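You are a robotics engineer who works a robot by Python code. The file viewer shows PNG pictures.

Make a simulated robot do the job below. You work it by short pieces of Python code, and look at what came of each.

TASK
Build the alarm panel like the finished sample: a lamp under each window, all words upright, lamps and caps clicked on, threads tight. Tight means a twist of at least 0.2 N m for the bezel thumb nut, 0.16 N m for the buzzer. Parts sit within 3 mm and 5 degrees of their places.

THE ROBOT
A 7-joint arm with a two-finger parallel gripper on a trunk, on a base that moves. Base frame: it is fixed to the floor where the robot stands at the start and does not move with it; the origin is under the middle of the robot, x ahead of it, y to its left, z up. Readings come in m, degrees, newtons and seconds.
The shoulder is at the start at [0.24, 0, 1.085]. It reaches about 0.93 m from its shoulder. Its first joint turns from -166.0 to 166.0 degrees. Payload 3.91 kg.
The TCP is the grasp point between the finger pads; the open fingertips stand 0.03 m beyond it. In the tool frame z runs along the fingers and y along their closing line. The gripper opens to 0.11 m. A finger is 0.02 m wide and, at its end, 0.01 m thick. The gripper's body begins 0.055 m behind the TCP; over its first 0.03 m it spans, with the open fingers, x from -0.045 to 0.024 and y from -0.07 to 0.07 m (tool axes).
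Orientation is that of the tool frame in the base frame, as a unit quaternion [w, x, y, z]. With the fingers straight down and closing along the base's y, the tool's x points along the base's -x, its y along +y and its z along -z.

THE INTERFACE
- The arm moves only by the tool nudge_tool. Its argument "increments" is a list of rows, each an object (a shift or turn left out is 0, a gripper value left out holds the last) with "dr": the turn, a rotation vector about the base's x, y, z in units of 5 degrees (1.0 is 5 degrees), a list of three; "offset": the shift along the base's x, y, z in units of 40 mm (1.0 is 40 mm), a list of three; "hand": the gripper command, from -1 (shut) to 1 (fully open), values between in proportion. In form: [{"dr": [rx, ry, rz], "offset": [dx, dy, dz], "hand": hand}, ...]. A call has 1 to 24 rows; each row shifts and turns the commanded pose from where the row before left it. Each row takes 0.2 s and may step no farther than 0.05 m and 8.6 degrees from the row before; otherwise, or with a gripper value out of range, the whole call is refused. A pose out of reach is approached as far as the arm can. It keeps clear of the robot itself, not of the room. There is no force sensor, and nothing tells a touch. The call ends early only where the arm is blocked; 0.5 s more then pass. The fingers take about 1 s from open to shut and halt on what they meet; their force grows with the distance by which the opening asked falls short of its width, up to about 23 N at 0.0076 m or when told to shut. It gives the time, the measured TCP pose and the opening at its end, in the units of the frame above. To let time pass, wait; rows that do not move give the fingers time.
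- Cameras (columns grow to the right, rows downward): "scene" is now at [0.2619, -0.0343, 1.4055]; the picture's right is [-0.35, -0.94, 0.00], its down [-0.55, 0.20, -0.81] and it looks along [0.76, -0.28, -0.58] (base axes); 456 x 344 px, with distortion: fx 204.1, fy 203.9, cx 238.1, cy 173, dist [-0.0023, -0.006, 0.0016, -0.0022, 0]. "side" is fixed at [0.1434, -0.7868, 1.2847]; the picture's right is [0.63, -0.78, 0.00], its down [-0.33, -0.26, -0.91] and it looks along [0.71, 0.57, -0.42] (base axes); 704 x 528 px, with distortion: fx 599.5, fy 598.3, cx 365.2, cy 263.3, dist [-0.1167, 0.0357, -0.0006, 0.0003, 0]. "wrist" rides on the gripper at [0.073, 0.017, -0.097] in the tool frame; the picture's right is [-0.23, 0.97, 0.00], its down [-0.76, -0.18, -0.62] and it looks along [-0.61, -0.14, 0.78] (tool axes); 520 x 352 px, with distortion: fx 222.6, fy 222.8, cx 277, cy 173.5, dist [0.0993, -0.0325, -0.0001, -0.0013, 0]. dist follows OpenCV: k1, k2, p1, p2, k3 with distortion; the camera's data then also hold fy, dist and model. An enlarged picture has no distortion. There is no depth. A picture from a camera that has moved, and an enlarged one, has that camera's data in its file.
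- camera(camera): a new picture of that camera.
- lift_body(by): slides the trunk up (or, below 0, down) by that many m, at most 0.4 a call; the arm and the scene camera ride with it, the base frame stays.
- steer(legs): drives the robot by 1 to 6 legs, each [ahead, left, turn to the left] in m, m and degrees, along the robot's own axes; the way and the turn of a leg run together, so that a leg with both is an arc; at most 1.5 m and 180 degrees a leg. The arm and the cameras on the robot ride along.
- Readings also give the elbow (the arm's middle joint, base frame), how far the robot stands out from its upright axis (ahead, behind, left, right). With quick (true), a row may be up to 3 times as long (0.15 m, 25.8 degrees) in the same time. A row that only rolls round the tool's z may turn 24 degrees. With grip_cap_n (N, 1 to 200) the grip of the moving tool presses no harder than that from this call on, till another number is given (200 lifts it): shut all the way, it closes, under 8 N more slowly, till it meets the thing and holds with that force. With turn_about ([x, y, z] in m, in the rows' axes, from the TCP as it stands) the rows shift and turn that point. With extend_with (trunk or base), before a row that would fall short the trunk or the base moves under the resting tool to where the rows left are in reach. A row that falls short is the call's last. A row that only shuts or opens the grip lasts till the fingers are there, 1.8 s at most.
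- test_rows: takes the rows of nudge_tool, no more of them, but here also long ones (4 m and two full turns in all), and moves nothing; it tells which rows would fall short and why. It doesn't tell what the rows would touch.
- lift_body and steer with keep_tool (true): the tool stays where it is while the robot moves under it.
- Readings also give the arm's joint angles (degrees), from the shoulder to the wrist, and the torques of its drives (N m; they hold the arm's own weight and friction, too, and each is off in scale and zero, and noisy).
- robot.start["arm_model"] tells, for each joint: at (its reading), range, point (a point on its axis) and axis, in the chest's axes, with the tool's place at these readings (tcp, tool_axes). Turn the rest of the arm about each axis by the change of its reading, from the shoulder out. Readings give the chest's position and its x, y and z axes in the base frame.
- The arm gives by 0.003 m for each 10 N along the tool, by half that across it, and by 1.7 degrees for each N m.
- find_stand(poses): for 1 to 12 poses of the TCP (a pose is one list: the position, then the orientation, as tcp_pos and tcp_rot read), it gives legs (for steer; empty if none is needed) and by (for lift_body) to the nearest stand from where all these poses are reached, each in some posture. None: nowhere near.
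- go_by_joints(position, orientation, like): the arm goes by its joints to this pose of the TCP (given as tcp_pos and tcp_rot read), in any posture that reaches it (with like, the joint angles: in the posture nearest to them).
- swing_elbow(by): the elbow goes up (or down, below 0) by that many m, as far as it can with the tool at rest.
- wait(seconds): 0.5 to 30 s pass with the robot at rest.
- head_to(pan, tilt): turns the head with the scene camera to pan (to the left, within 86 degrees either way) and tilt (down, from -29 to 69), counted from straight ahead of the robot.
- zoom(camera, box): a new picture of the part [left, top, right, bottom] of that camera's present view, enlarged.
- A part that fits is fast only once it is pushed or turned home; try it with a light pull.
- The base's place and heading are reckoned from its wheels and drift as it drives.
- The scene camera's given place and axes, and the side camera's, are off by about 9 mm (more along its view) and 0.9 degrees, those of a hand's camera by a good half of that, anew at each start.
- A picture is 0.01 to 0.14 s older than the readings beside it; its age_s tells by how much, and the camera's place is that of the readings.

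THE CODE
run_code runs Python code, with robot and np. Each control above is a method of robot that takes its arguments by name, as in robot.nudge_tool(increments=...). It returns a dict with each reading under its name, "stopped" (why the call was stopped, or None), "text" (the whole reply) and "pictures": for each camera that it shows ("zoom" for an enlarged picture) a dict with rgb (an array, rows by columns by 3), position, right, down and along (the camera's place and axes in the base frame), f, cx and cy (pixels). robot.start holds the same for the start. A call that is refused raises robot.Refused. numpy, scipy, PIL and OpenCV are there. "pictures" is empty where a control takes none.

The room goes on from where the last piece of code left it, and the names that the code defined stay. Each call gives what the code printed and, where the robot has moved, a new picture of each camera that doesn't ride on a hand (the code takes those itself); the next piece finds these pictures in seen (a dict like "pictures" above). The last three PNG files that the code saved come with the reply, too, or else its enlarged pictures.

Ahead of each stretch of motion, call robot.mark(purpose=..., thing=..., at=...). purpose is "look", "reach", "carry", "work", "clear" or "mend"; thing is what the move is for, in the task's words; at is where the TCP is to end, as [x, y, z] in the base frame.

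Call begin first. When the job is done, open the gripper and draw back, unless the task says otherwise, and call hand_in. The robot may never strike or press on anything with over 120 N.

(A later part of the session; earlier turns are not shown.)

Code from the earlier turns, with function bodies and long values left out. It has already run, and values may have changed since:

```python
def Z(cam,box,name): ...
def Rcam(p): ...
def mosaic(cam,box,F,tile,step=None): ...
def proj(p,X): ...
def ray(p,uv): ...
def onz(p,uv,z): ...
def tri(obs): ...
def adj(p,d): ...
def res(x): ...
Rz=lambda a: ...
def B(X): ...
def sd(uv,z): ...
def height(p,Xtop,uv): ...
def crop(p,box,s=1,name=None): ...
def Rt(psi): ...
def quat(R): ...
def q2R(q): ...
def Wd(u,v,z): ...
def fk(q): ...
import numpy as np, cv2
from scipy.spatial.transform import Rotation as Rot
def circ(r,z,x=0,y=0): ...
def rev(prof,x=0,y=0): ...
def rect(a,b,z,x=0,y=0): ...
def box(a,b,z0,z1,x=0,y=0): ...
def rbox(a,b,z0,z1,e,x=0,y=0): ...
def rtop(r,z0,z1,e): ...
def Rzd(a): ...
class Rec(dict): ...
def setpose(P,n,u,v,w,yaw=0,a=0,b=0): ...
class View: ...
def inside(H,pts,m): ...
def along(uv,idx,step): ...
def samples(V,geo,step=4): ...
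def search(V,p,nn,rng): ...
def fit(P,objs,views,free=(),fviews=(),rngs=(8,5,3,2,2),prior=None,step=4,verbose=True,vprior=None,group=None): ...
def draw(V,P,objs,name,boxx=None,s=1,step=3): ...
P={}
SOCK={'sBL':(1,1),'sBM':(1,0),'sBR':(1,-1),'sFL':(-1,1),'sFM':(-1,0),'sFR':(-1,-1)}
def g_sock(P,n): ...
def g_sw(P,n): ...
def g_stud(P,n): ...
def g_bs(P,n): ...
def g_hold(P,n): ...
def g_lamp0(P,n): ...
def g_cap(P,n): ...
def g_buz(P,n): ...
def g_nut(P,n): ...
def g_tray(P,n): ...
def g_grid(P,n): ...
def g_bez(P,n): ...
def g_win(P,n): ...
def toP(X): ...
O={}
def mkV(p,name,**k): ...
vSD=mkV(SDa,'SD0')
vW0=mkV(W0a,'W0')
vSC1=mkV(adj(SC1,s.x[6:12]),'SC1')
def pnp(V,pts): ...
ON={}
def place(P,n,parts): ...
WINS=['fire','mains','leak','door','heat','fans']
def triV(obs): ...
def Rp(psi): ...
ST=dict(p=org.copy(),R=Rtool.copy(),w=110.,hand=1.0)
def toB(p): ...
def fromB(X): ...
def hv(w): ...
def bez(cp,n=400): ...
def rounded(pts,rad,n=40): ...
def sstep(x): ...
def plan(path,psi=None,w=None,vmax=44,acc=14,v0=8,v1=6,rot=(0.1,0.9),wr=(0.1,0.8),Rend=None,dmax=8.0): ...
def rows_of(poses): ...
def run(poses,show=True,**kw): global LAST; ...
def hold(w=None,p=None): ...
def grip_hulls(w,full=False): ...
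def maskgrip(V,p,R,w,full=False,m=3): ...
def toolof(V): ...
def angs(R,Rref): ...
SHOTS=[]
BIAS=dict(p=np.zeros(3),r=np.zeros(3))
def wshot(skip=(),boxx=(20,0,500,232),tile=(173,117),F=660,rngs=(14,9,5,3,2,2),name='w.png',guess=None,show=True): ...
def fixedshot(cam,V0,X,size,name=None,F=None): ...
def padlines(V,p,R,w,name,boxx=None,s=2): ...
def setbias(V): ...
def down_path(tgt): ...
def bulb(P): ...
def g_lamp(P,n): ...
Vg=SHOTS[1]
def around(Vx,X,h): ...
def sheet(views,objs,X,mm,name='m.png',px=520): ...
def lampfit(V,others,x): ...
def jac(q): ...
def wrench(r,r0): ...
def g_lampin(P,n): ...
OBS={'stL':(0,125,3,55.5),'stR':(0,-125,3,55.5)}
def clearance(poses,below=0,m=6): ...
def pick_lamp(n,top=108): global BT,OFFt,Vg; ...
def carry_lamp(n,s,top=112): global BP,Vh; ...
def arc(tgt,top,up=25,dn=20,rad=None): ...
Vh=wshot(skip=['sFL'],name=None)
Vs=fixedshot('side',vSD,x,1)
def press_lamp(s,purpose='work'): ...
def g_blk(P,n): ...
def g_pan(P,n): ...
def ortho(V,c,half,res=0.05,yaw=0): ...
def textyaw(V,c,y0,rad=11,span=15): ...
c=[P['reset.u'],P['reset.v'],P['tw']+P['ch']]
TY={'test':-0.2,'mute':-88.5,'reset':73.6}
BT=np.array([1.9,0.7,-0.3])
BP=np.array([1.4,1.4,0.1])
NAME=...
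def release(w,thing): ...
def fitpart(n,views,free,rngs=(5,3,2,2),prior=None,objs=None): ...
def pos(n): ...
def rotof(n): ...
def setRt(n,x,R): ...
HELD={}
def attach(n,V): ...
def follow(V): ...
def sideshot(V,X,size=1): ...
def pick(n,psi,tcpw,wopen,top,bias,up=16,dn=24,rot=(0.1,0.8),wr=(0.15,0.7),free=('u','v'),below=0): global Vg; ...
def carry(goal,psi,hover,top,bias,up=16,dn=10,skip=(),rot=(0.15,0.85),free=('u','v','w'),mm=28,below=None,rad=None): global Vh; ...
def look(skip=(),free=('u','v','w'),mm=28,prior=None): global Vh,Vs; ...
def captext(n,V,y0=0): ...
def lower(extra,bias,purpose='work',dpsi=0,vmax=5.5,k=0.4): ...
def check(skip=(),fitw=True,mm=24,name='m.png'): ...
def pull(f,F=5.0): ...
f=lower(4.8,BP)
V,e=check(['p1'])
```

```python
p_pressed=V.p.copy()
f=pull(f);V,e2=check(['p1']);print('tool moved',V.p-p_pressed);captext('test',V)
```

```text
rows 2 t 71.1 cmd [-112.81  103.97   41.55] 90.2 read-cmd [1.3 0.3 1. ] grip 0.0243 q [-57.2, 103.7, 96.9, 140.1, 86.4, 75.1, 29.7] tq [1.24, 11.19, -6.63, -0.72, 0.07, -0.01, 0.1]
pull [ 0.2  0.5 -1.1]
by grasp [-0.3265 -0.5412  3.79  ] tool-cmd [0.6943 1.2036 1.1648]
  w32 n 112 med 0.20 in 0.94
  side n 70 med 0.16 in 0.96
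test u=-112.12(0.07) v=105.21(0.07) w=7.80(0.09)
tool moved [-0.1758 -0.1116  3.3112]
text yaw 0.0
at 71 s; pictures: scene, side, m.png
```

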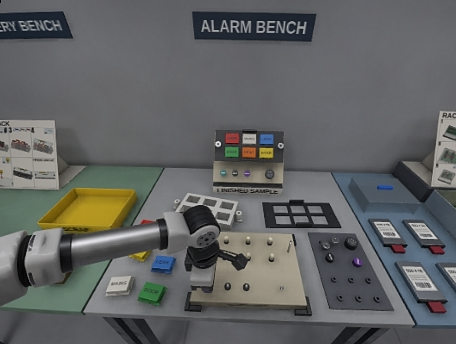

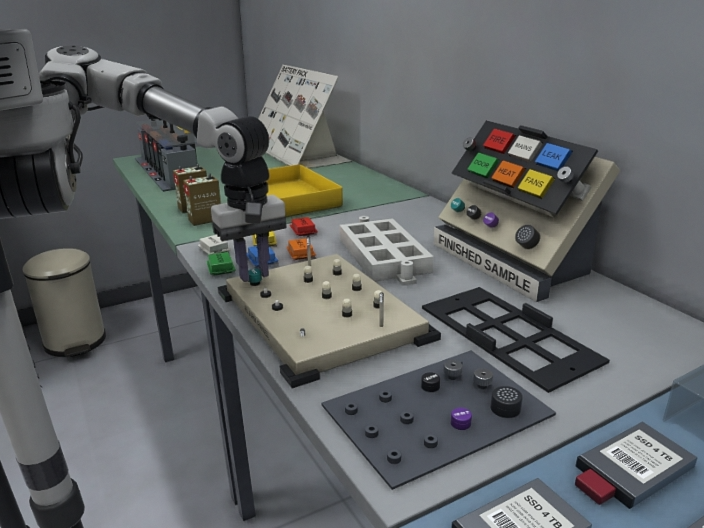

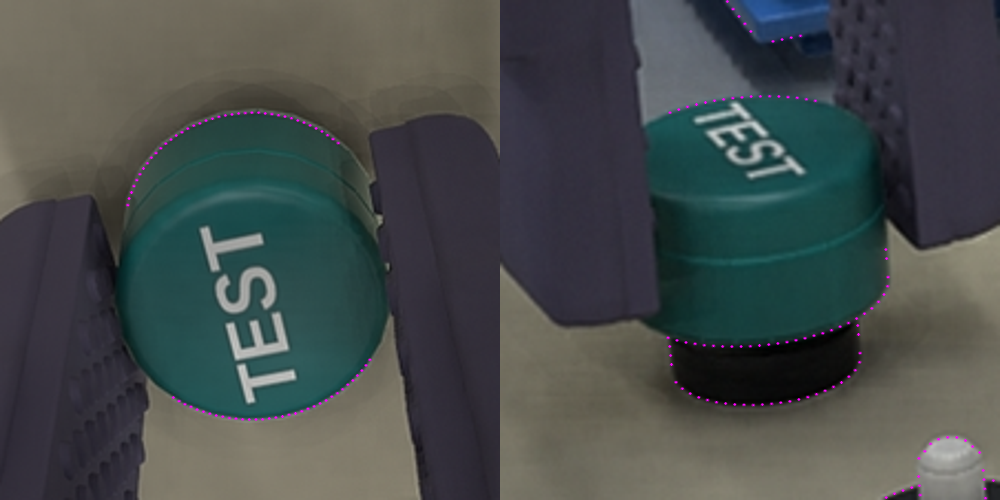

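```python
robot.mark(purpose='mend',thing='TEST cap',at=toB(HELD['goal']-ST['R']@HELD['x']))
p0=ST['p'].copy()+[0.1,0,0];zs=p_pressed[2]
zz=[p0[2]+3,p0[2]+7,p0[2]+7,zs+5,zs,zs-4,zs-7,zs-8.3]
r=run([hold(p=[p0[0],p0[1],z]) for z in zz]);f=wrench(r,Vh.read)[0];print('press',f)
V,e=check(['p1']);p_pressed=V.p.copy()
```

```text
rows 8 t 73.0 cmd [-112.71  103.97   31.1 ] 90.2 read-cmd [ 2.2 -0.1  6.1] grip 0.0242 q [-56.9, 103.3, 97.9, 140.0, 87.6, 74.7, 29.4] tq [1.73, 9.1, -2.17, -0.33, 0.23, -0.3, 0.03]
press [  1.3  -0.4 -18.3]
by grasp [-0.0685 -0.3917 -1.4005] tool-cmd [0.7638 1.3028 6.4222]
  w33 n 109 med 0.32 in 0.94
  side n 63 med 0.19 in 0.90
test u=-111.89(0.07) v=105.26(0.07) w=4.72(0.09)
at 73 s; pictures: scene, side, m.png
```

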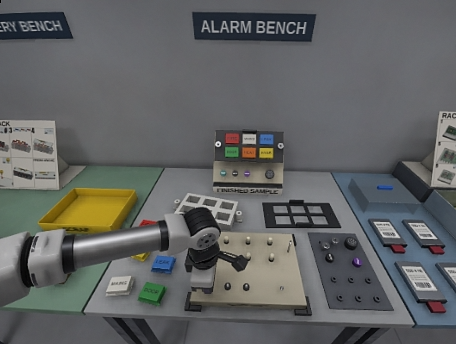

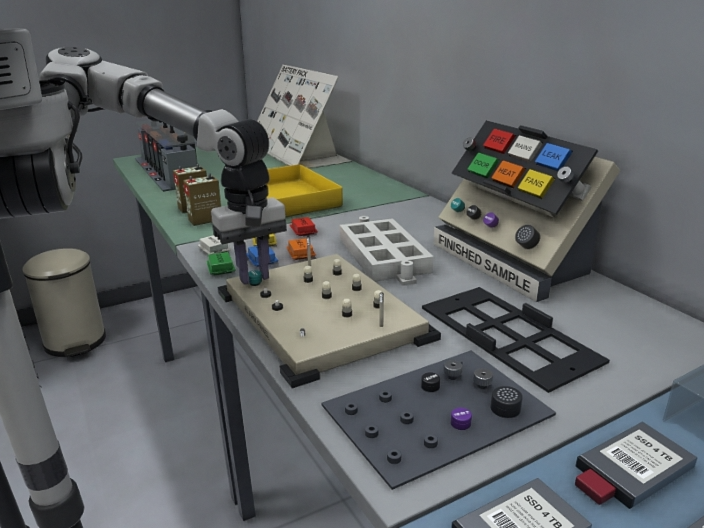

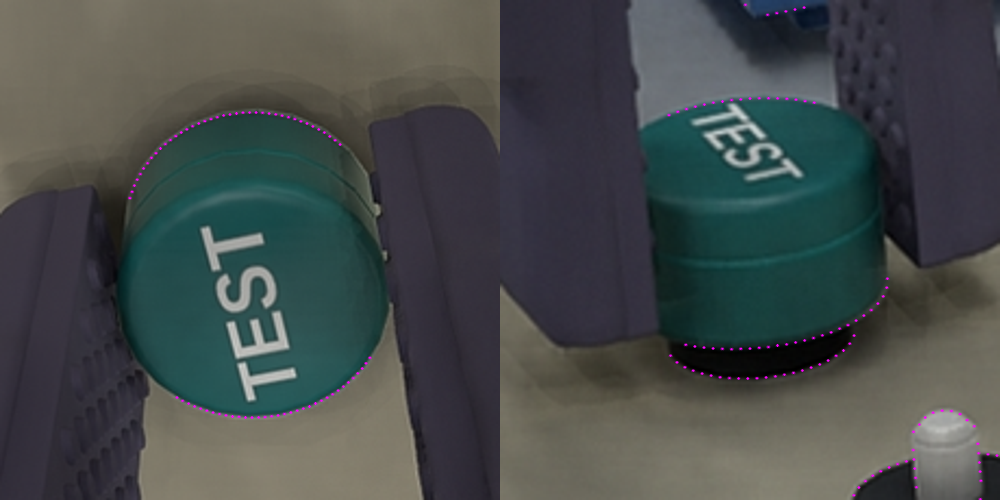

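```python
attach('test',V)
robot.mark(purpose='work',thing='TEST cap',at=toB(V.p))
r=run([hold(p=ST['p']+[0,0,4]),hold(p=ST['p']+[0,0,6.5]),hold(p=ST['p']+[0,0,7.1])]);f=wrench(r,Vh.read);print('pull',f)
V,e2=check(['p1']);print('tool moved',V.p-p_pressed)
```

```text
in tool [ 0.02  0.12 32.8 ]
rows 3 t 73.6 cmd [-112.71  103.97   38.2 ] 90.2 read-cmd [ 2.3 -0.  -1. ] grip 0.024 q [-57.0, 103.4, 97.7, 140.1, 87.3, 74.7, 29.5] tq [1.28, 11.69, -7.25, -0.35, 0.29, -0.12, -0.01]
pull (array([0.5, 0.2, 0.6]), array([-0.05,  0.35,  0.04,  0.18,  0.07, -0.02, -0.02]), array([-0.23,  0.26,  0.58,  0.03, -0.25,  0.02]))
by grasp [ 0.1008  0.2596 -0.3954] tool-cmd [ 0.8363  1.3387 -0.7942]
  w34 n 110 med 0.32 in 0.96
  side n 63 med 0.18 in 0.95
test u=-111.87(0.07) v=105.28(0.07) w=4.71(0.09)
tool moved [ 0.0725  0.0359 -0.1164]
at 74 s; pictures: scene, side, m.png
```

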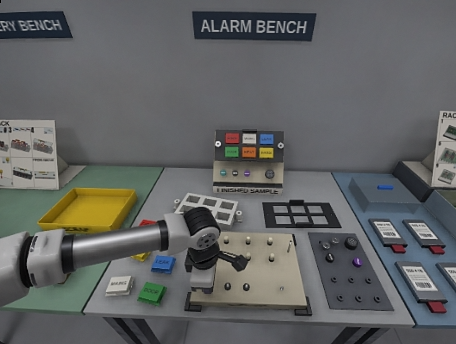

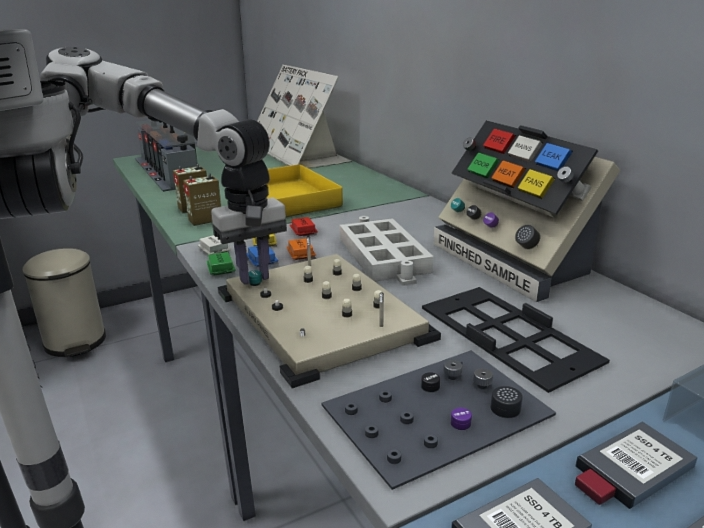

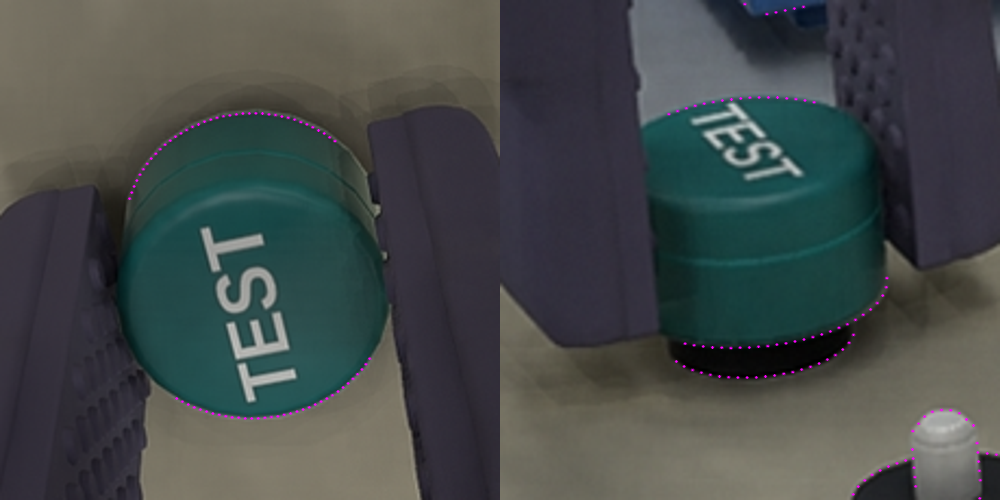

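```python
r=run([hold(p=ST['p']+[0,0,1.0])]);f=wrench(r,Vh.read);print('pull',f)
V,e2=check(['p1']);print('tool moved',V.p-p_pressed)
```

```text
rows 1 t 73.9 cmd [-112.71  103.97   39.2 ] 90.2 read-cmd [ 2.3 -0.  -2. ] grip 0.024 q [-57.0, 103.4, 97.7, 140.1, 87.3, 74.7, 29.5] tq [0.69, 12.58, -8.92, -0.36, 0.11, 0.0, 0.02]
pull (array([-0.4,  0.6,  7.6]), array([-0.46,  0.4 ,  0.07,  0.12,  0.02, -0.09,  0.01]), array([-1.78,  2.03,  7.91, -0.37, -0.38, -0.01]))
by grasp [ 0.1007  0.2586 -0.3963] tool-cmd [ 0.8439  1.342  -1.7951]
  w35 n 109 med 0.32 in 0.96
  side n 63 med 0.16 in 0.95
test u=-111.87(0.07) v=105.28(0.07) w=4.71(0.09)
tool moved [ 0.0801  0.0393 -0.1173]
at 74 s; pictures: scene, side, m.png
```

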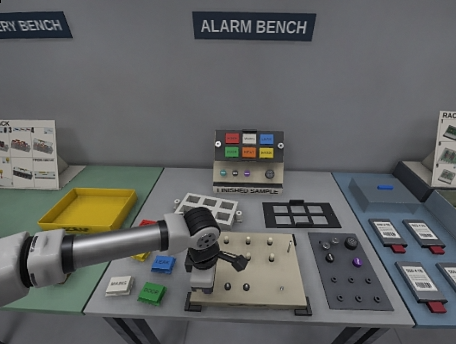

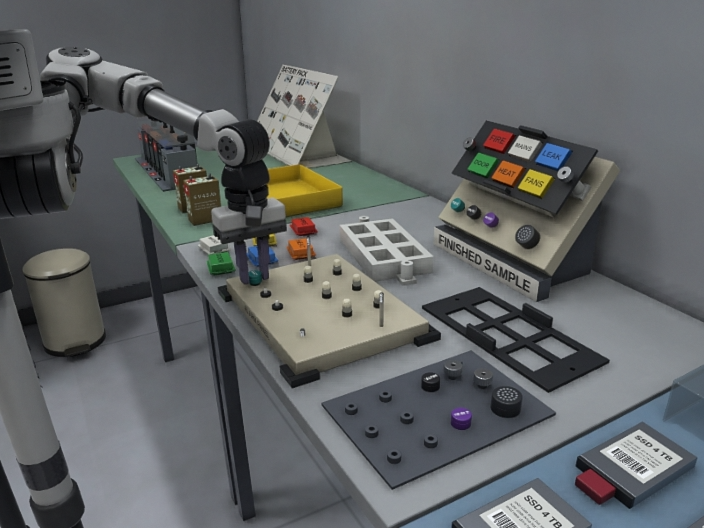

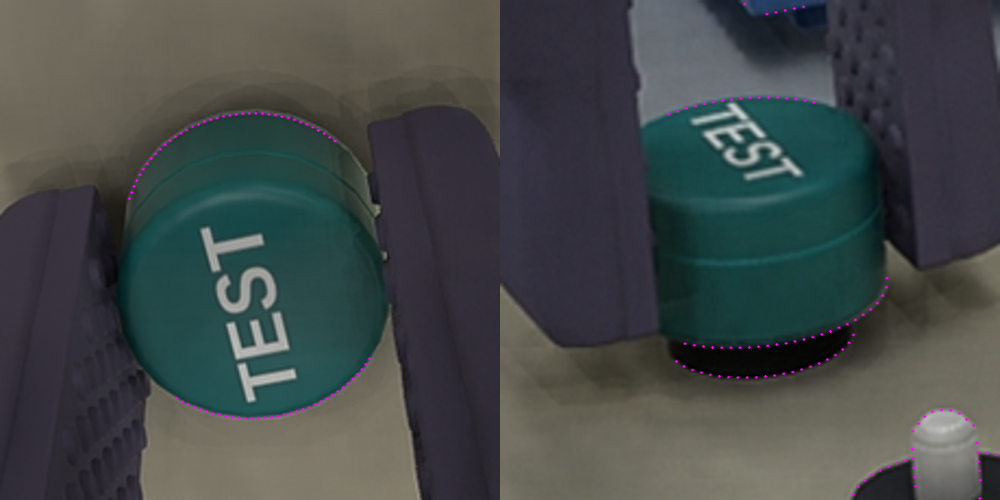

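```python
def release(w,thing,dz=0):
    robot.mark(purpose='clear',thing=thing,at=toB(ST['p']+[0,0,25]))
    p=ST['p']+[0,0,dz]
    run(([hold(p=p)] if dz else [])+[hold(w=w,p=p)],show=False)
setpose(P,'test',-112,105,4.85,0);OBS['test']=(-112,105,12.5,20)
release(37,'TEST cap',-1.8)
n='mute';psi=0;x=pos(n)*[1,1,0]+[0,0,8.5];tgt=x-Rp(psi)@[0,0.25,0]-BT
ps=plan(arc(tgt,95,up=16,dn=24),psi=psi,v0=8,v1=4,rot=(0.1,0.8));print(clearance(ps))
```

```text
{'sFR': np.float64(39.0), 'test': np.float64(-12.6)}
at 75 s; pictures: scene, side
```

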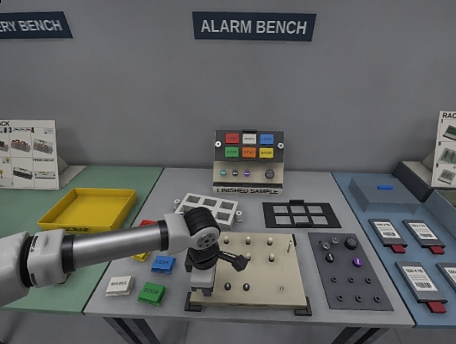

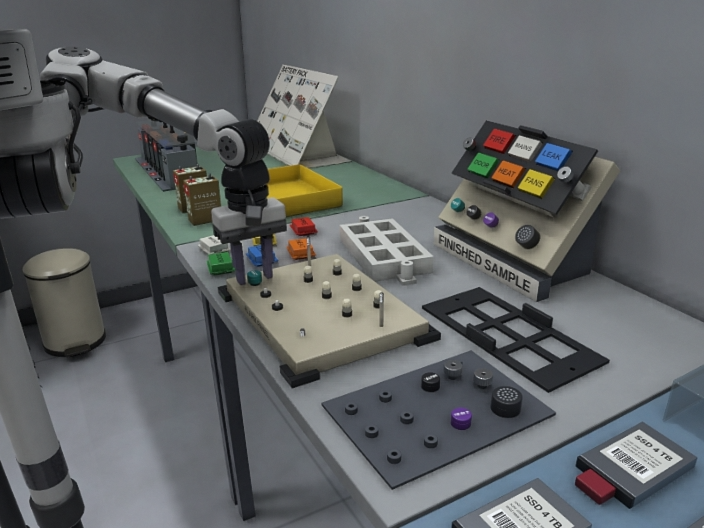

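```python
robot.mark(purpose='reach',thing=NAME[n],at=toB(x))
run(ps);BIAS['p']=BT.copy();Va=wshot(name=None)
print('cap-tool',pos('mute')-Va.p)
assert np.abs((pos('mute')-Va.p)[:2]).max()<3
run([hold(w=0)]);Vg=wshot(skip=[n]);print('shift on closing',Vg.p-Va.p)
Vs=sideshot(Vg,pos(n));fitpart(n,[Vg,Vs],('u','v'));attach(n,Vg);Vg.skip=set();sheet([Vg,Vs],{n:O[n]},pos(n)+[0,0,10],28,px=600)
captext('mute',Vg,-88.5)
```

```text
rows 19 t 79.2 cmd [  -6.81 -259.23    8.8 ] 0.0 read-cmd [ 1.7 -0.4 -1.1] grip 0.0372 q [9.3, 94.1, 99.7, 99.4, 87.4, 79.6, 93.3] tq [1.35, 16.56, -8.97, 0.16, 0.03, -0.02, 0.01]
  w36 n 589 med 0.26 in 0.94
tool [  -5.13 -258.35    9.04] -cmd [1.68 0.88 0.24] ang [-0.34  0.04  0.07] sd [0.14 0.1  0.09 0.05 0.04 0.03]
cap-tool [  0.2183   0.0675 -34.1434]
rows 1 t 79.9 cmd [  -6.81 -259.23    8.8 ] 0.0 read-cmd [ 1.8 -0.5 -1.1] grip 0.0242 q [9.3, 94.1, 99.7, 99.4, 87.4, 79.6, 93.3] tq [1.35, 16.07, -8.9, -0.3, 0.07, -0.02, 0.06]
  w37 n 490 med 0.21 in 0.97
tool [  -5.12 -258.37    9.03] -cmd [1.69 0.85 0.23] ang [-0.35  0.04  0.06] sd [0.14 0.11 0.09 0.05 0.04 0.03]
shift on closing [ 0.0083 -0.0287 -0.0093]
  w37 n 104 med 0.47 in 0.66
  side n 35 med 0.72 in 0.97
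mute u=-4.99(0.05) v=-258.42(0.09)
in tool [-0.15  0.16 34.13]
text yaw -88.5
at 80 s; pictures: scene, side, w.png, m.png
```

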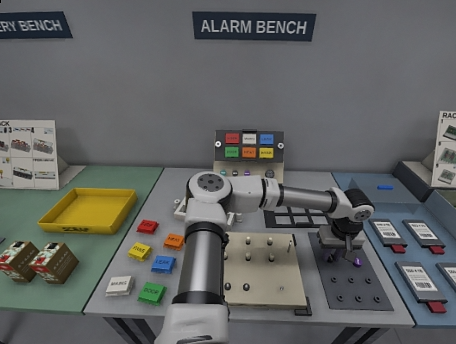

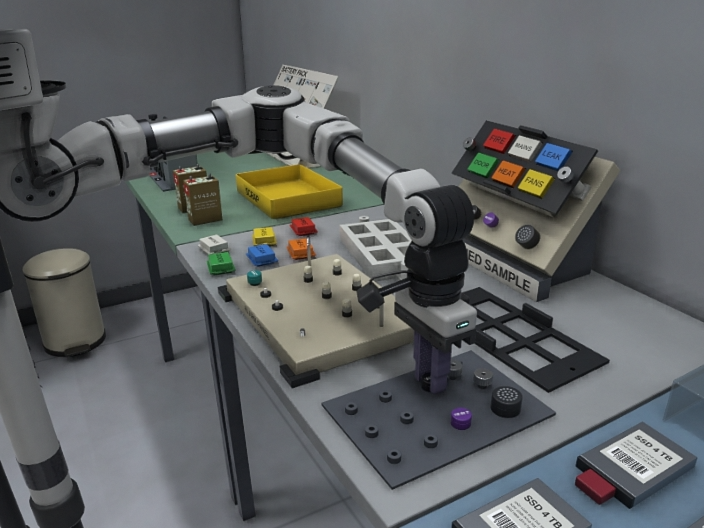

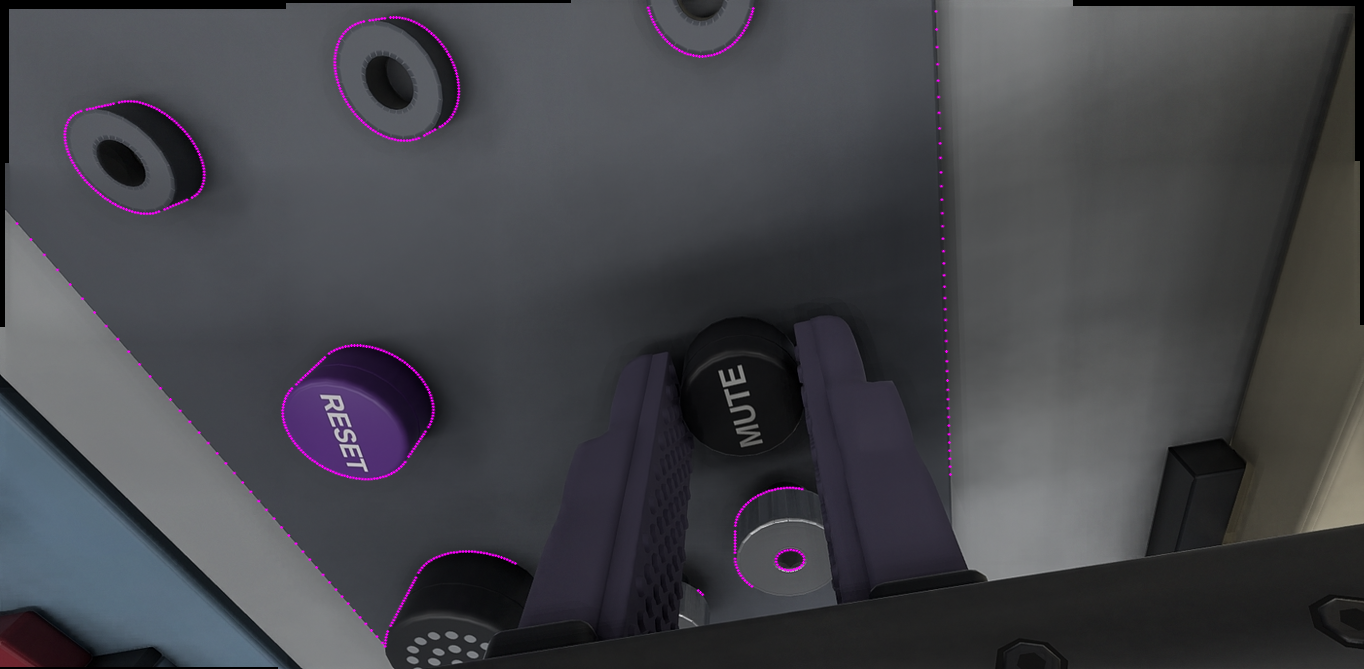

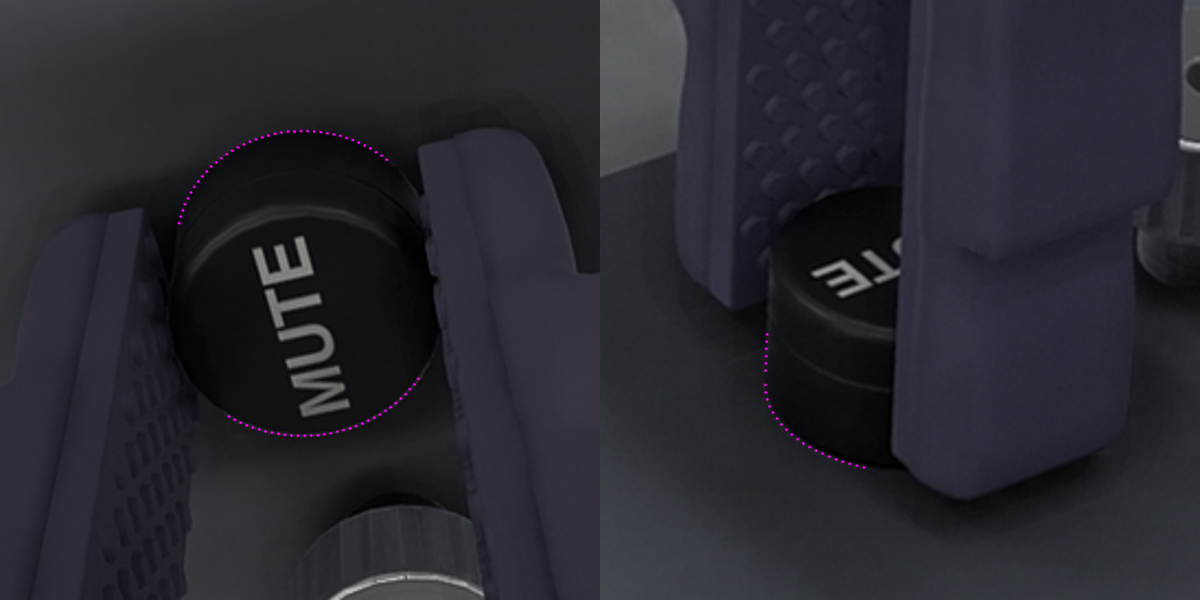

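```python
carry([-112,55,5],88.5,12,90,np.array([1.1,1.4,0.0]),skip=['p2']);captext('mute',Vh)
```

```text
clear {}
rows 18 t 83.9 cmd [-112.94   53.44   51.13] 88.5 read-cmd [ 2.2  1.  -0.3] grip 0.0241 q [-48.5, 104.9, 95.1, 140.5, 84.1, 75.4, 22.5] tq [1.61, 10.89, -6.69, -0.77, 0.13, -0.1, 0.04]
  w38 n 516 med 0.15 in 0.98
tool [-111.23   55.1    51.17] -cmd [1.71 1.65 0.04] ang [ 0.03  0.25 -0.06] sd [0.08 0.14 0.1  0.05 0.03 0.02]
by grasp [ 0.4564  0.2705 12.0408] -0.12
  w38 n 109 med 0.20 in 0.95
  side n 71 med 0.20 in 1.00
mute u=-111.76(0.07) v=55.05(0.07) w=17.28(0.08)
in tool [ 0.07  0.38 33.89]
part-goal [ 0.2387  0.0496 12.2827]
text yaw -0.25
at 84 s; pictures: scene, side, w.png, m.png
```

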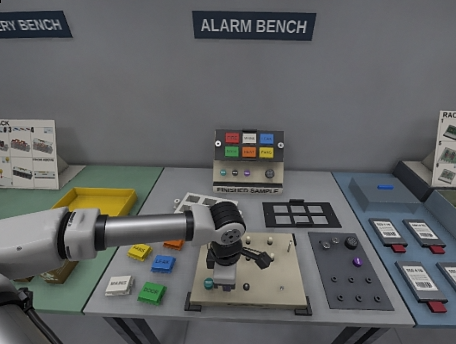

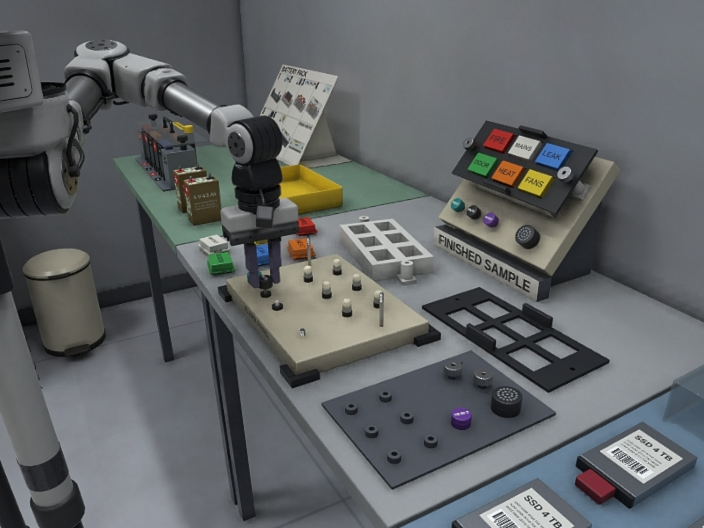

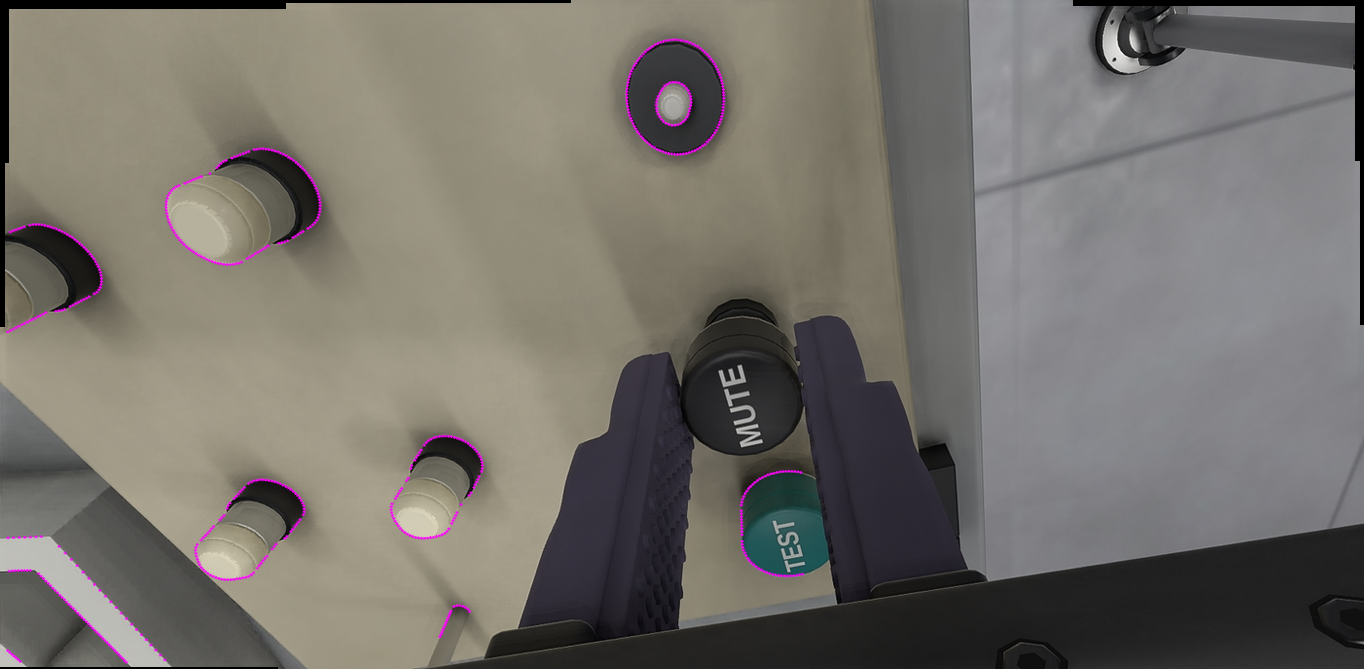

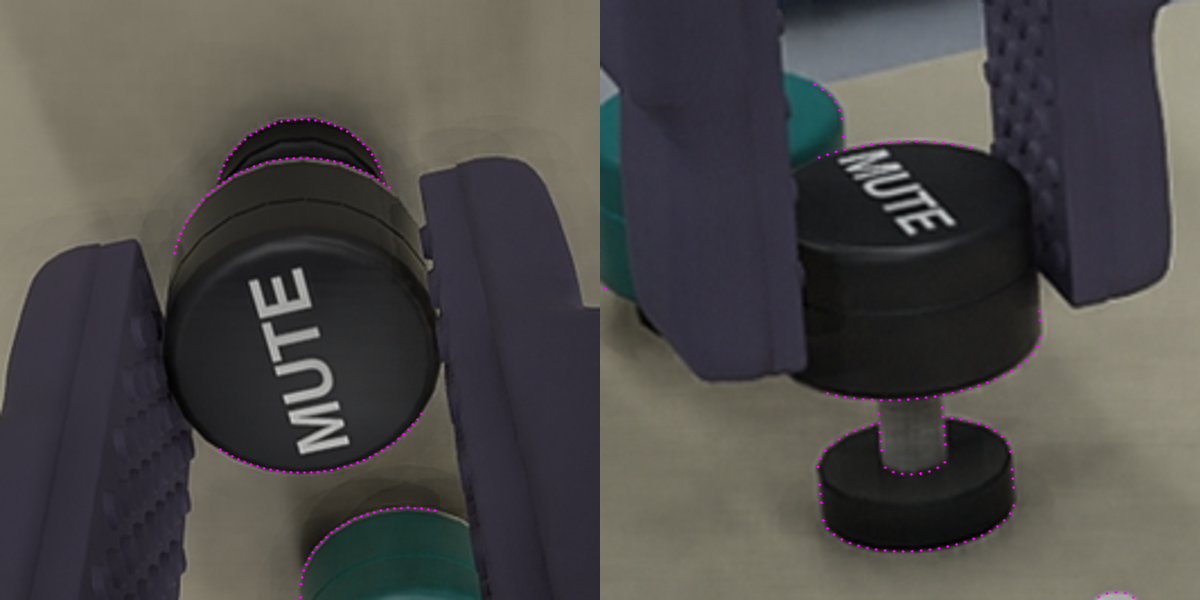

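```python
def seatcap(pin,bias):
    global p_pressed
    f=lower(7.0,bias);V,e=check([pin]);p_pressed=V.p.copy();attach(HELD['n'],V)
    assert abs(e[2])<0.7 and f[2]<-14
    dz=V.p[2]+1.35-ST['p'][2]
    r=run([hold(p=ST['p']+[0,0,dz*0.6]),hold(p=ST['p']+[0,0,dz])]);print('pull',wrench(r,Vh.read))
    V,e2=check([pin]);print('tool moved',V.p-p_pressed);captext(HELD['n'],V)
seatcap('p2',np.array([1.1,1.4,0.0]))
```

```text
rows 5 t 85.1 cmd [-112.94   53.49   31.89] 88.5 read-cmd [2.5 0.8 5.2] grip 0.0246 q [-47.7, 104.0, 97.7, 140.4, 86.6, 74.6, 21.8] tq [1.52, 9.49, -3.0, -1.1, 0.51, -0.35, 0.09]
press [  1.9  -0.2 -14.8]
by grasp [-0.1982 -0.3488 -0.8515] tool-cmd [1.2553 1.1623 6.1487]
  w39 n 112 med 0.21 in 0.97
  side n 69 med 0.25 in 0.91
mute u=-111.95(0.06) v=55.31(0.07) w=4.65(0.09)
in tool [-0.59  0.14 33.39]
rows 2 t 85.9 cmd [-112.94   53.49   39.39] 88.5 read-cmd [ 2.5  0.9 -2.3] grip 0.0241 q [-47.9, 104.1, 97.5, 140.6, 86.4, 74.6, 21.8] tq [0.71, 12.36, -8.56, -0.48, -0.03, 0.12, 0.06]
pull (array([-1.3,  1. ,  8.5]), array([-0.6 ,  0.42,  0.05,  0.19,  0.04, -0.1 ,  0.02]), array([-2.88,  3.05,  8.93, -0.55, -0.45, -0.02]))
by grasp [ 0.0187  0.3103 -0.4043] tool-cmd [ 1.229   1.1879 -1.4076]
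  w40 n 110 med 0.21 in 0.98
  side n 68 med 0.27 in 0.93
mute u=-111.95(0.07) v=55.33(0.07) w=4.65(0.09)
tool moved [-0.0262  0.0255 -0.0576]
text yaw 0.0
at 86 s; pictures: scene, side, m.png
```

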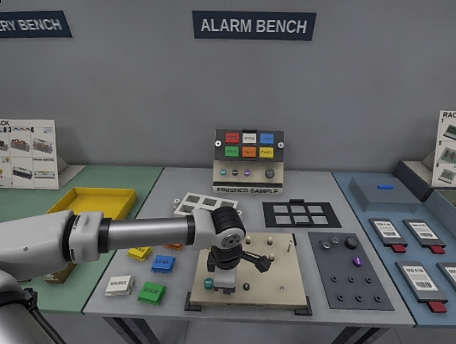

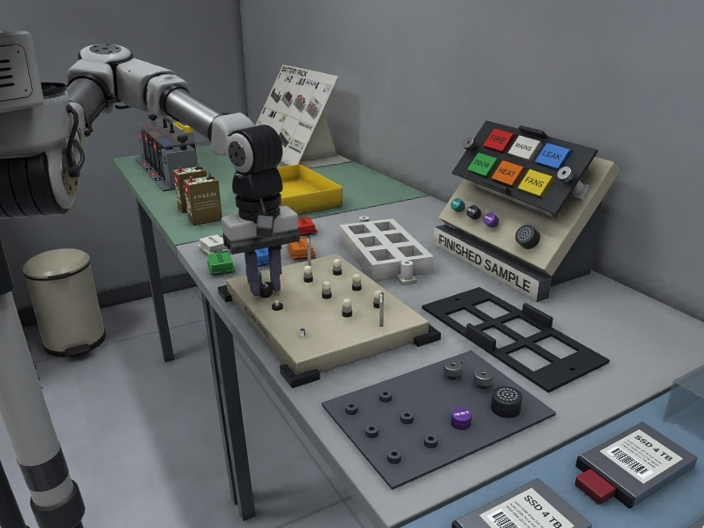

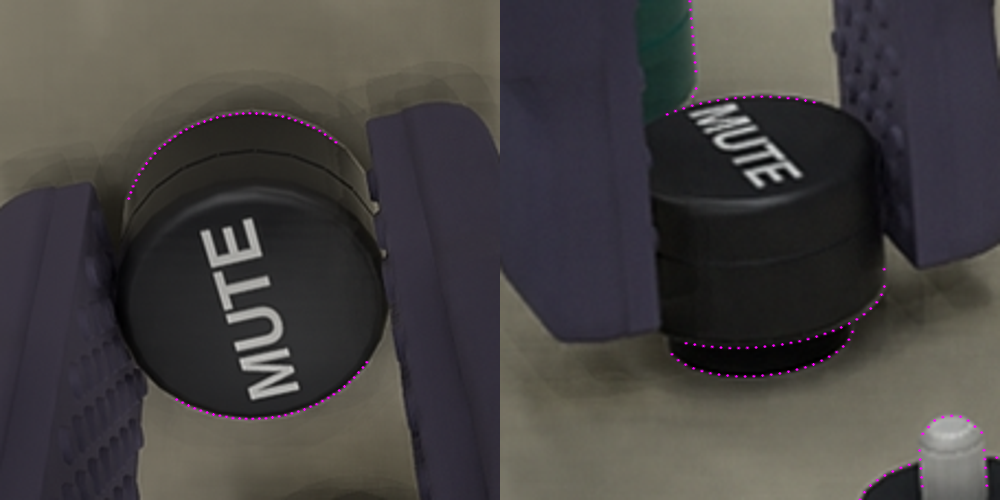

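```python
def pick(n,psi,tcpw,wopen,top,bias,up=16,dn=24,rot=(0.08,0.88),wr=(0.15,0.7),free=('u','v'),ign=(),mm=28,close=True):
    global Vg
    x=pos(n)*[1,1,0]+[0,0,tcpw];tgt=x-Rp(psi)@[0,0.25,0]-bias
    ps=plan(arc(tgt,top,up=up,dn=dn),psi=psi,w=wopen,v0=8,v1=4,rot=rot,wr=wr);c=clearance(ps);print('clear',c);assert min([v for k_,v in c.items() if k_ not in ign]+[99])>8
    robot.mark(purpose='reach',thing=NAME[n],at=toB(x))
    ps.append((ps[-1][0],ps[-1][1],0,ps[-1][3]));run(ps)
    BIAS['p']=bias.copy();Vg=wshot(skip=[n],name=None)
    Vs=sideshot(Vg,pos(n));fitpart(n,[Vg,Vs],free);attach(n,Vg);Vg.skip=set();sheet([Vg,Vs],{n:O[n]},pos(n)+[0,0,10],mm,px=500,name='g.png')
setpose(P,'mute',-112,55,4.85,0)
release(37,'MUTE cap')
pick('reset',120,8.5,37,95,np.array([2.2,0.8,0.1]));OBS['mute']=(-112,55,12.5,20)
y=captext('reset',Vg,74);P['reset.yaw']=y;attach('reset',Vg)
carry([-112,5,5],120-y,12,90,np.array([1.3,1.4,0.0]),skip=['p3']);captext('reset',Vh)
```

```text
clear {}
rows 16 t 90.8 cmd [ -19.04 -339.61    8.4 ] 120.0 read-cmd [1.1 0.5 0.4] grip 0.0242 q [23.4, 100.2, 106.7, 89.0, 79.1, 74.0, -27.8] tq [1.31, 17.93, -8.46, -1.29, 0.08, -0.03, 0.05]
  w41 n 711 med 0.35 in 0.89
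tool [ -17.09 -337.6     9.08] -cmd [1.95 2.01 0.68] ang [ 0.22 -0.08 -0.09] sd [0.11 0.08 0.08 0.05 0.03 0.02]
  w41 n 94 med 0.44 in 1.00
  side n 36 med 0.58 in 0.58
reset u=-16.60(0.10) v=-338.58(0.06)
in tool [ 1.18  0.18 34.17]
text yaw 74.25
in tool [ 1.18  0.18 34.17]
clear {}
rows 16 t 94.5 cmd [-112.35    4.32   51.17] 45.75 read-cmd [2.5 0.3 1.3] grip 0.0241 q [-39.5, 102.4, 94.1, 140.1, 85.3, 77.9, 56.2] tq [1.23, 11.19, -6.47, -0.47, 0.18, -0.12, 0.04]
  w42 n 430 med 0.14 in 0.93
tool [-110.55    5.52   51.94] -cmd [1.8  1.19 0.76] ang [ 0.06 -0.22 -0.21] sd [0.09 0.21 0.13 0.06 0.04 0.02]
by grasp [ 0.6264 -0.1712 12.7584] -0.12
  w42 n 110 med 0.41 in 0.99
  side n 69 med 0.23 in 0.93
reset u=-111.37(0.07) v=4.99(0.08) w=17.47(0.09)
in tool [ 1.06  0.29 34.46]
part-goal [ 0.6304 -0.0069 12.4733]
text yaw -0.25
at 94 s; pictures: scene, side, g.png, w.png, m.png
```

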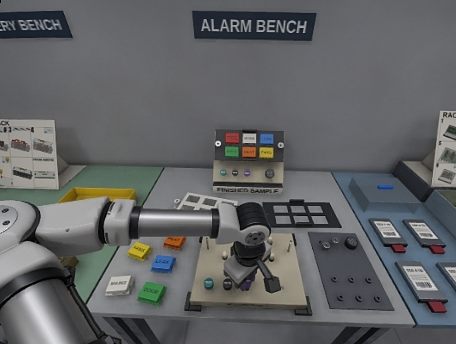

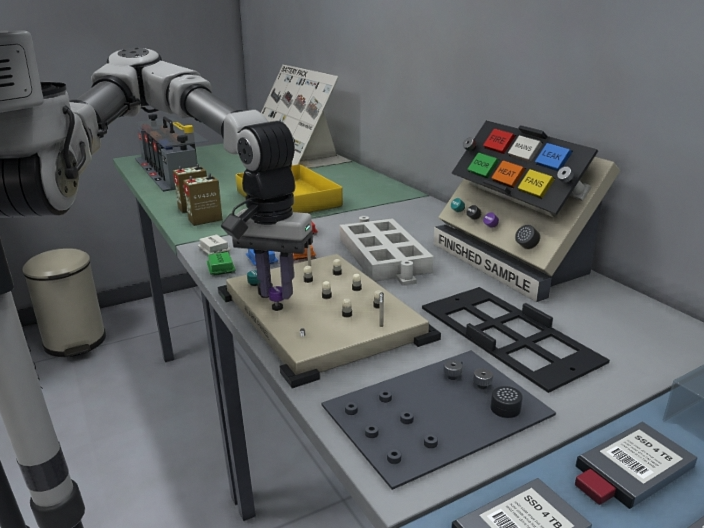

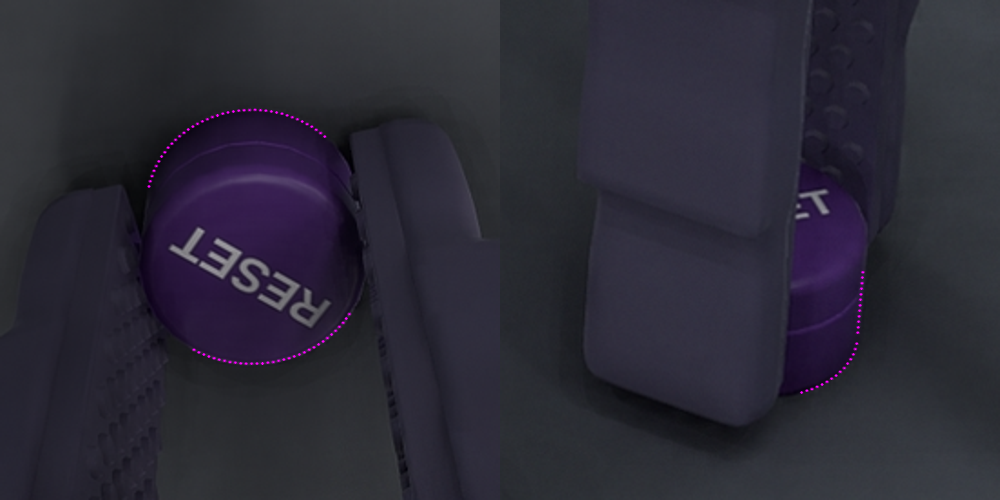

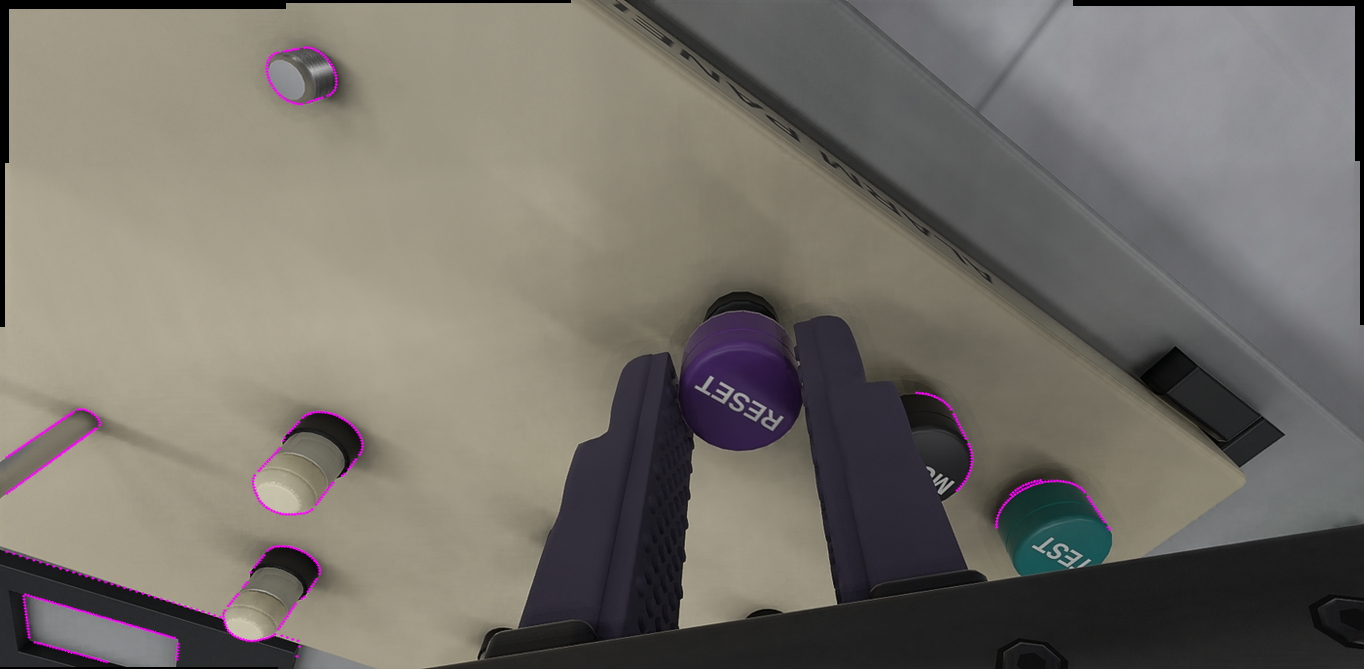

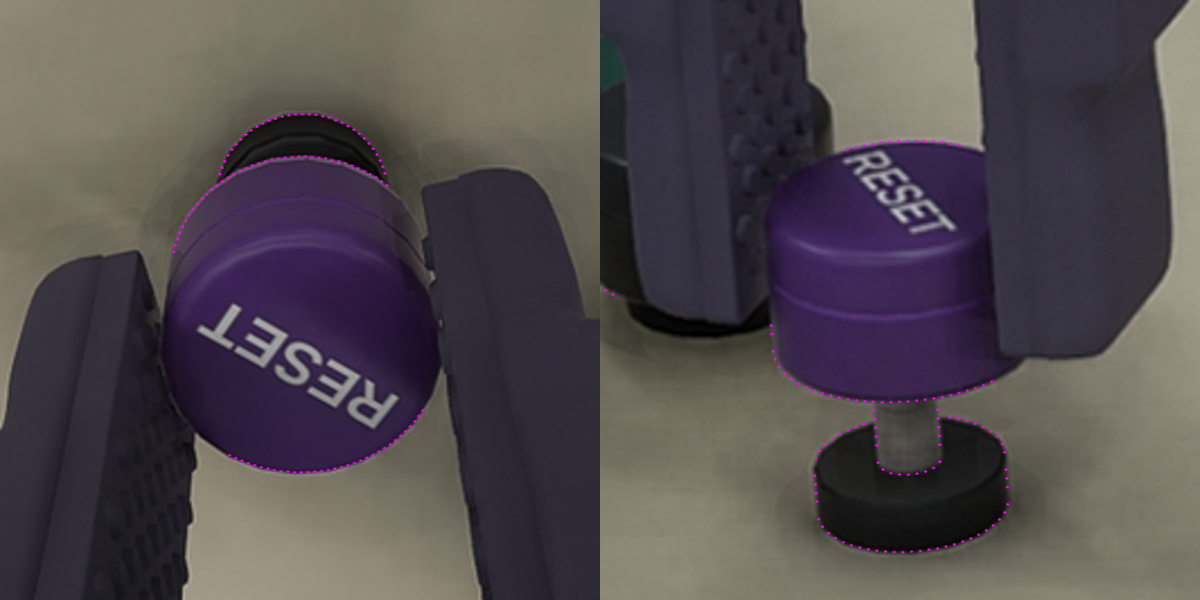

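```python
seatcap('p3',np.array([1.3,1.4,0.0]))
```

```text
rows 4 t 95.5 cmd [-112.78    4.25   32.46] 45.75 read-cmd [1.4 0.6 5.9] grip 0.0242 q [-39.0, 101.5, 96.5, 140.1, 87.9, 77.0, 55.5] tq [2.11, 8.6, -2.11, 0.64, 0.03, -0.39, 0.01]
press [ -0.8  -1.7 -16.1]
by grasp [-0.0406  0.0479 -0.2569] tool-cmd [1.4842 1.3307 6.7447]
  w43 n 110 med 0.37 in 0.91
  side n 67 med 0.14 in 0.97
reset u=-111.73(0.07) v=5.15(0.07) w=4.70(0.08)
in tool [ 0.77  0.14 34.5 ]
rows 2 t 96.1 cmd [-112.78    4.25   40.56] 45.75 read-cmd [ 1.5  0.6 -2.5] grip 0.0241 q [-39.1, 101.6, 96.3, 140.2, 87.6, 77.0, 55.6] tq [0.98, 12.3, -8.91, -0.16, -0.02, -0.07, 0.03]
pull (array([-1.1,  0.2,  9.5]), array([-0.25,  0.16,  0.01,  0.12,  0.03, -0.04, -0.01]), array([-1.78,  1.08,  9.57, -0.23, -0.2 ,  0.01]))
by grasp [ 0.2441  0.1085 -0.7845] tool-cmd [ 1.5569  1.3032 -1.8375]
  w44 n 110 med 0.36 in 0.95
  side n 68 med 0.14 in 1.00
reset u=-111.70(0.07) v=5.14(0.07) w=4.73(0.08)
tool moved [ 0.0726 -0.0275 -0.4875]
text yaw -0.25
at 96 s; pictures: scene, side, m.png
```

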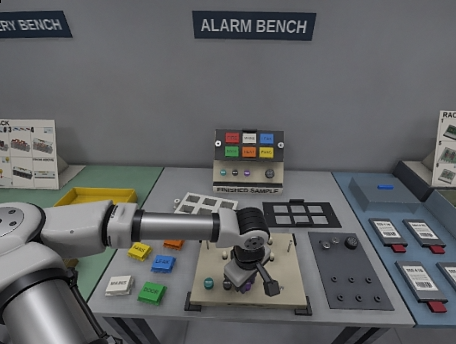

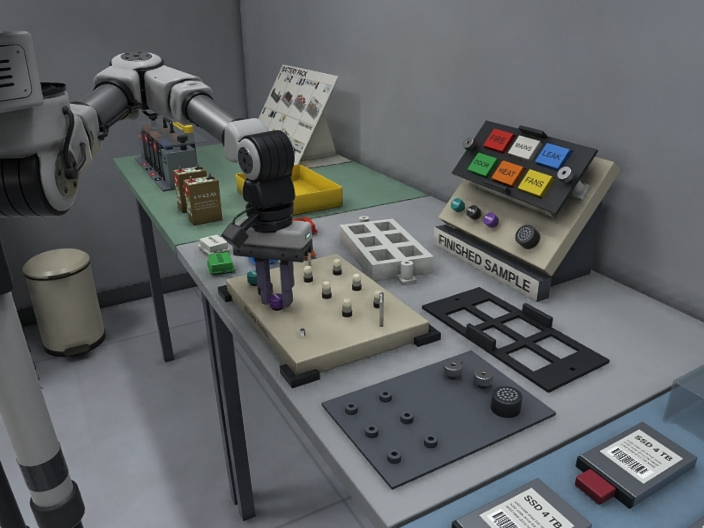

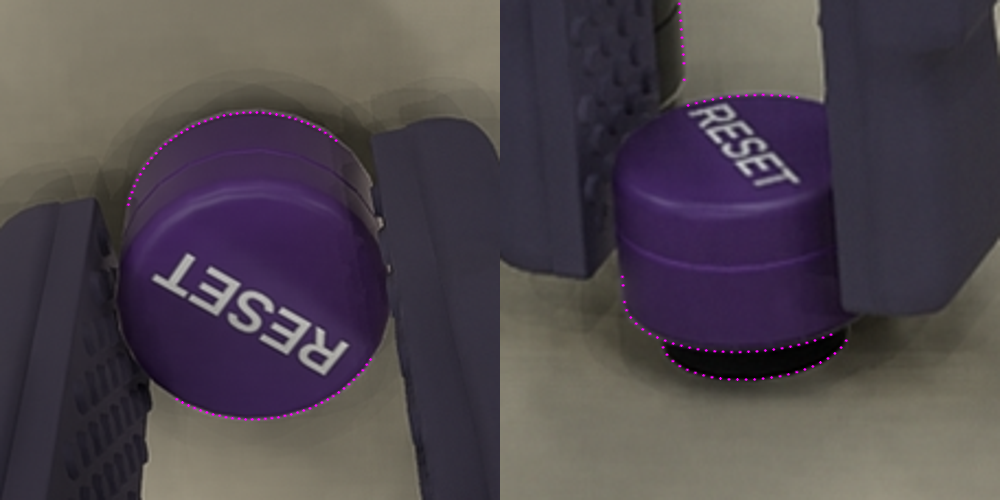

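```python
def sstep(x):
    x=np.clip(x,0,1);a=0.2;v=1/(1-a)
    return np.where(x<a,v*x*x/(2*a),np.where(x>1-a,1-v*(1-x)**2/(2*a),v*(x-a/2)))
setpose(P,'reset',-112,5,4.85,0)
release(37,'RESET cap')
pick('buz',135,10,50,112,np.array([2.2,1.2,0.1]),mm=34);OBS['reset']=(-112,5,12.5,20)
seat=np.array([-112,-90,0])-Rp(250)@HELD['x']
ps=plan(arc(seat+[0,0,14],105),psi=250,rot=(0.08,0.95),dmax=8.4);print(len(ps),clearance(ps,5))
print(robot.test_rows(increments=rows_of(ps))['text'])
```

```text
clear {}
rows 19 t 102.1 cmd [  47.15 -346.58    9.9 ] 135.0 read-cmd [ 2.4  1.  -0.4] grip 0.0363 q [26.5, 98.5, 107.6, 74.5, 76.7, 75.7, -31.7] tq [1.19, 19.43, -8.0, -1.54, 0.11, -0.01, 0.06]
  w45 n 634 med 0.25 in 0.86
tool [  47.89 -344.54    9.5 ] -cmd [ 0.74  2.04 -0.4 ] ang [-0.06 -0.19 -0.02] sd [0.19 0.07 0.26 0.05 0.07 0.06]
  w45 n 169 med 0.19 in 1.00
  side n 137 med 0.75 in 0.62
buz u=48.74(0.04) v=-345.59(0.04)
in tool [ 1.24  0.2  34.6 ]
19 {}
every row is in reach
at 102 s; pictures: scene, side, g.png
```

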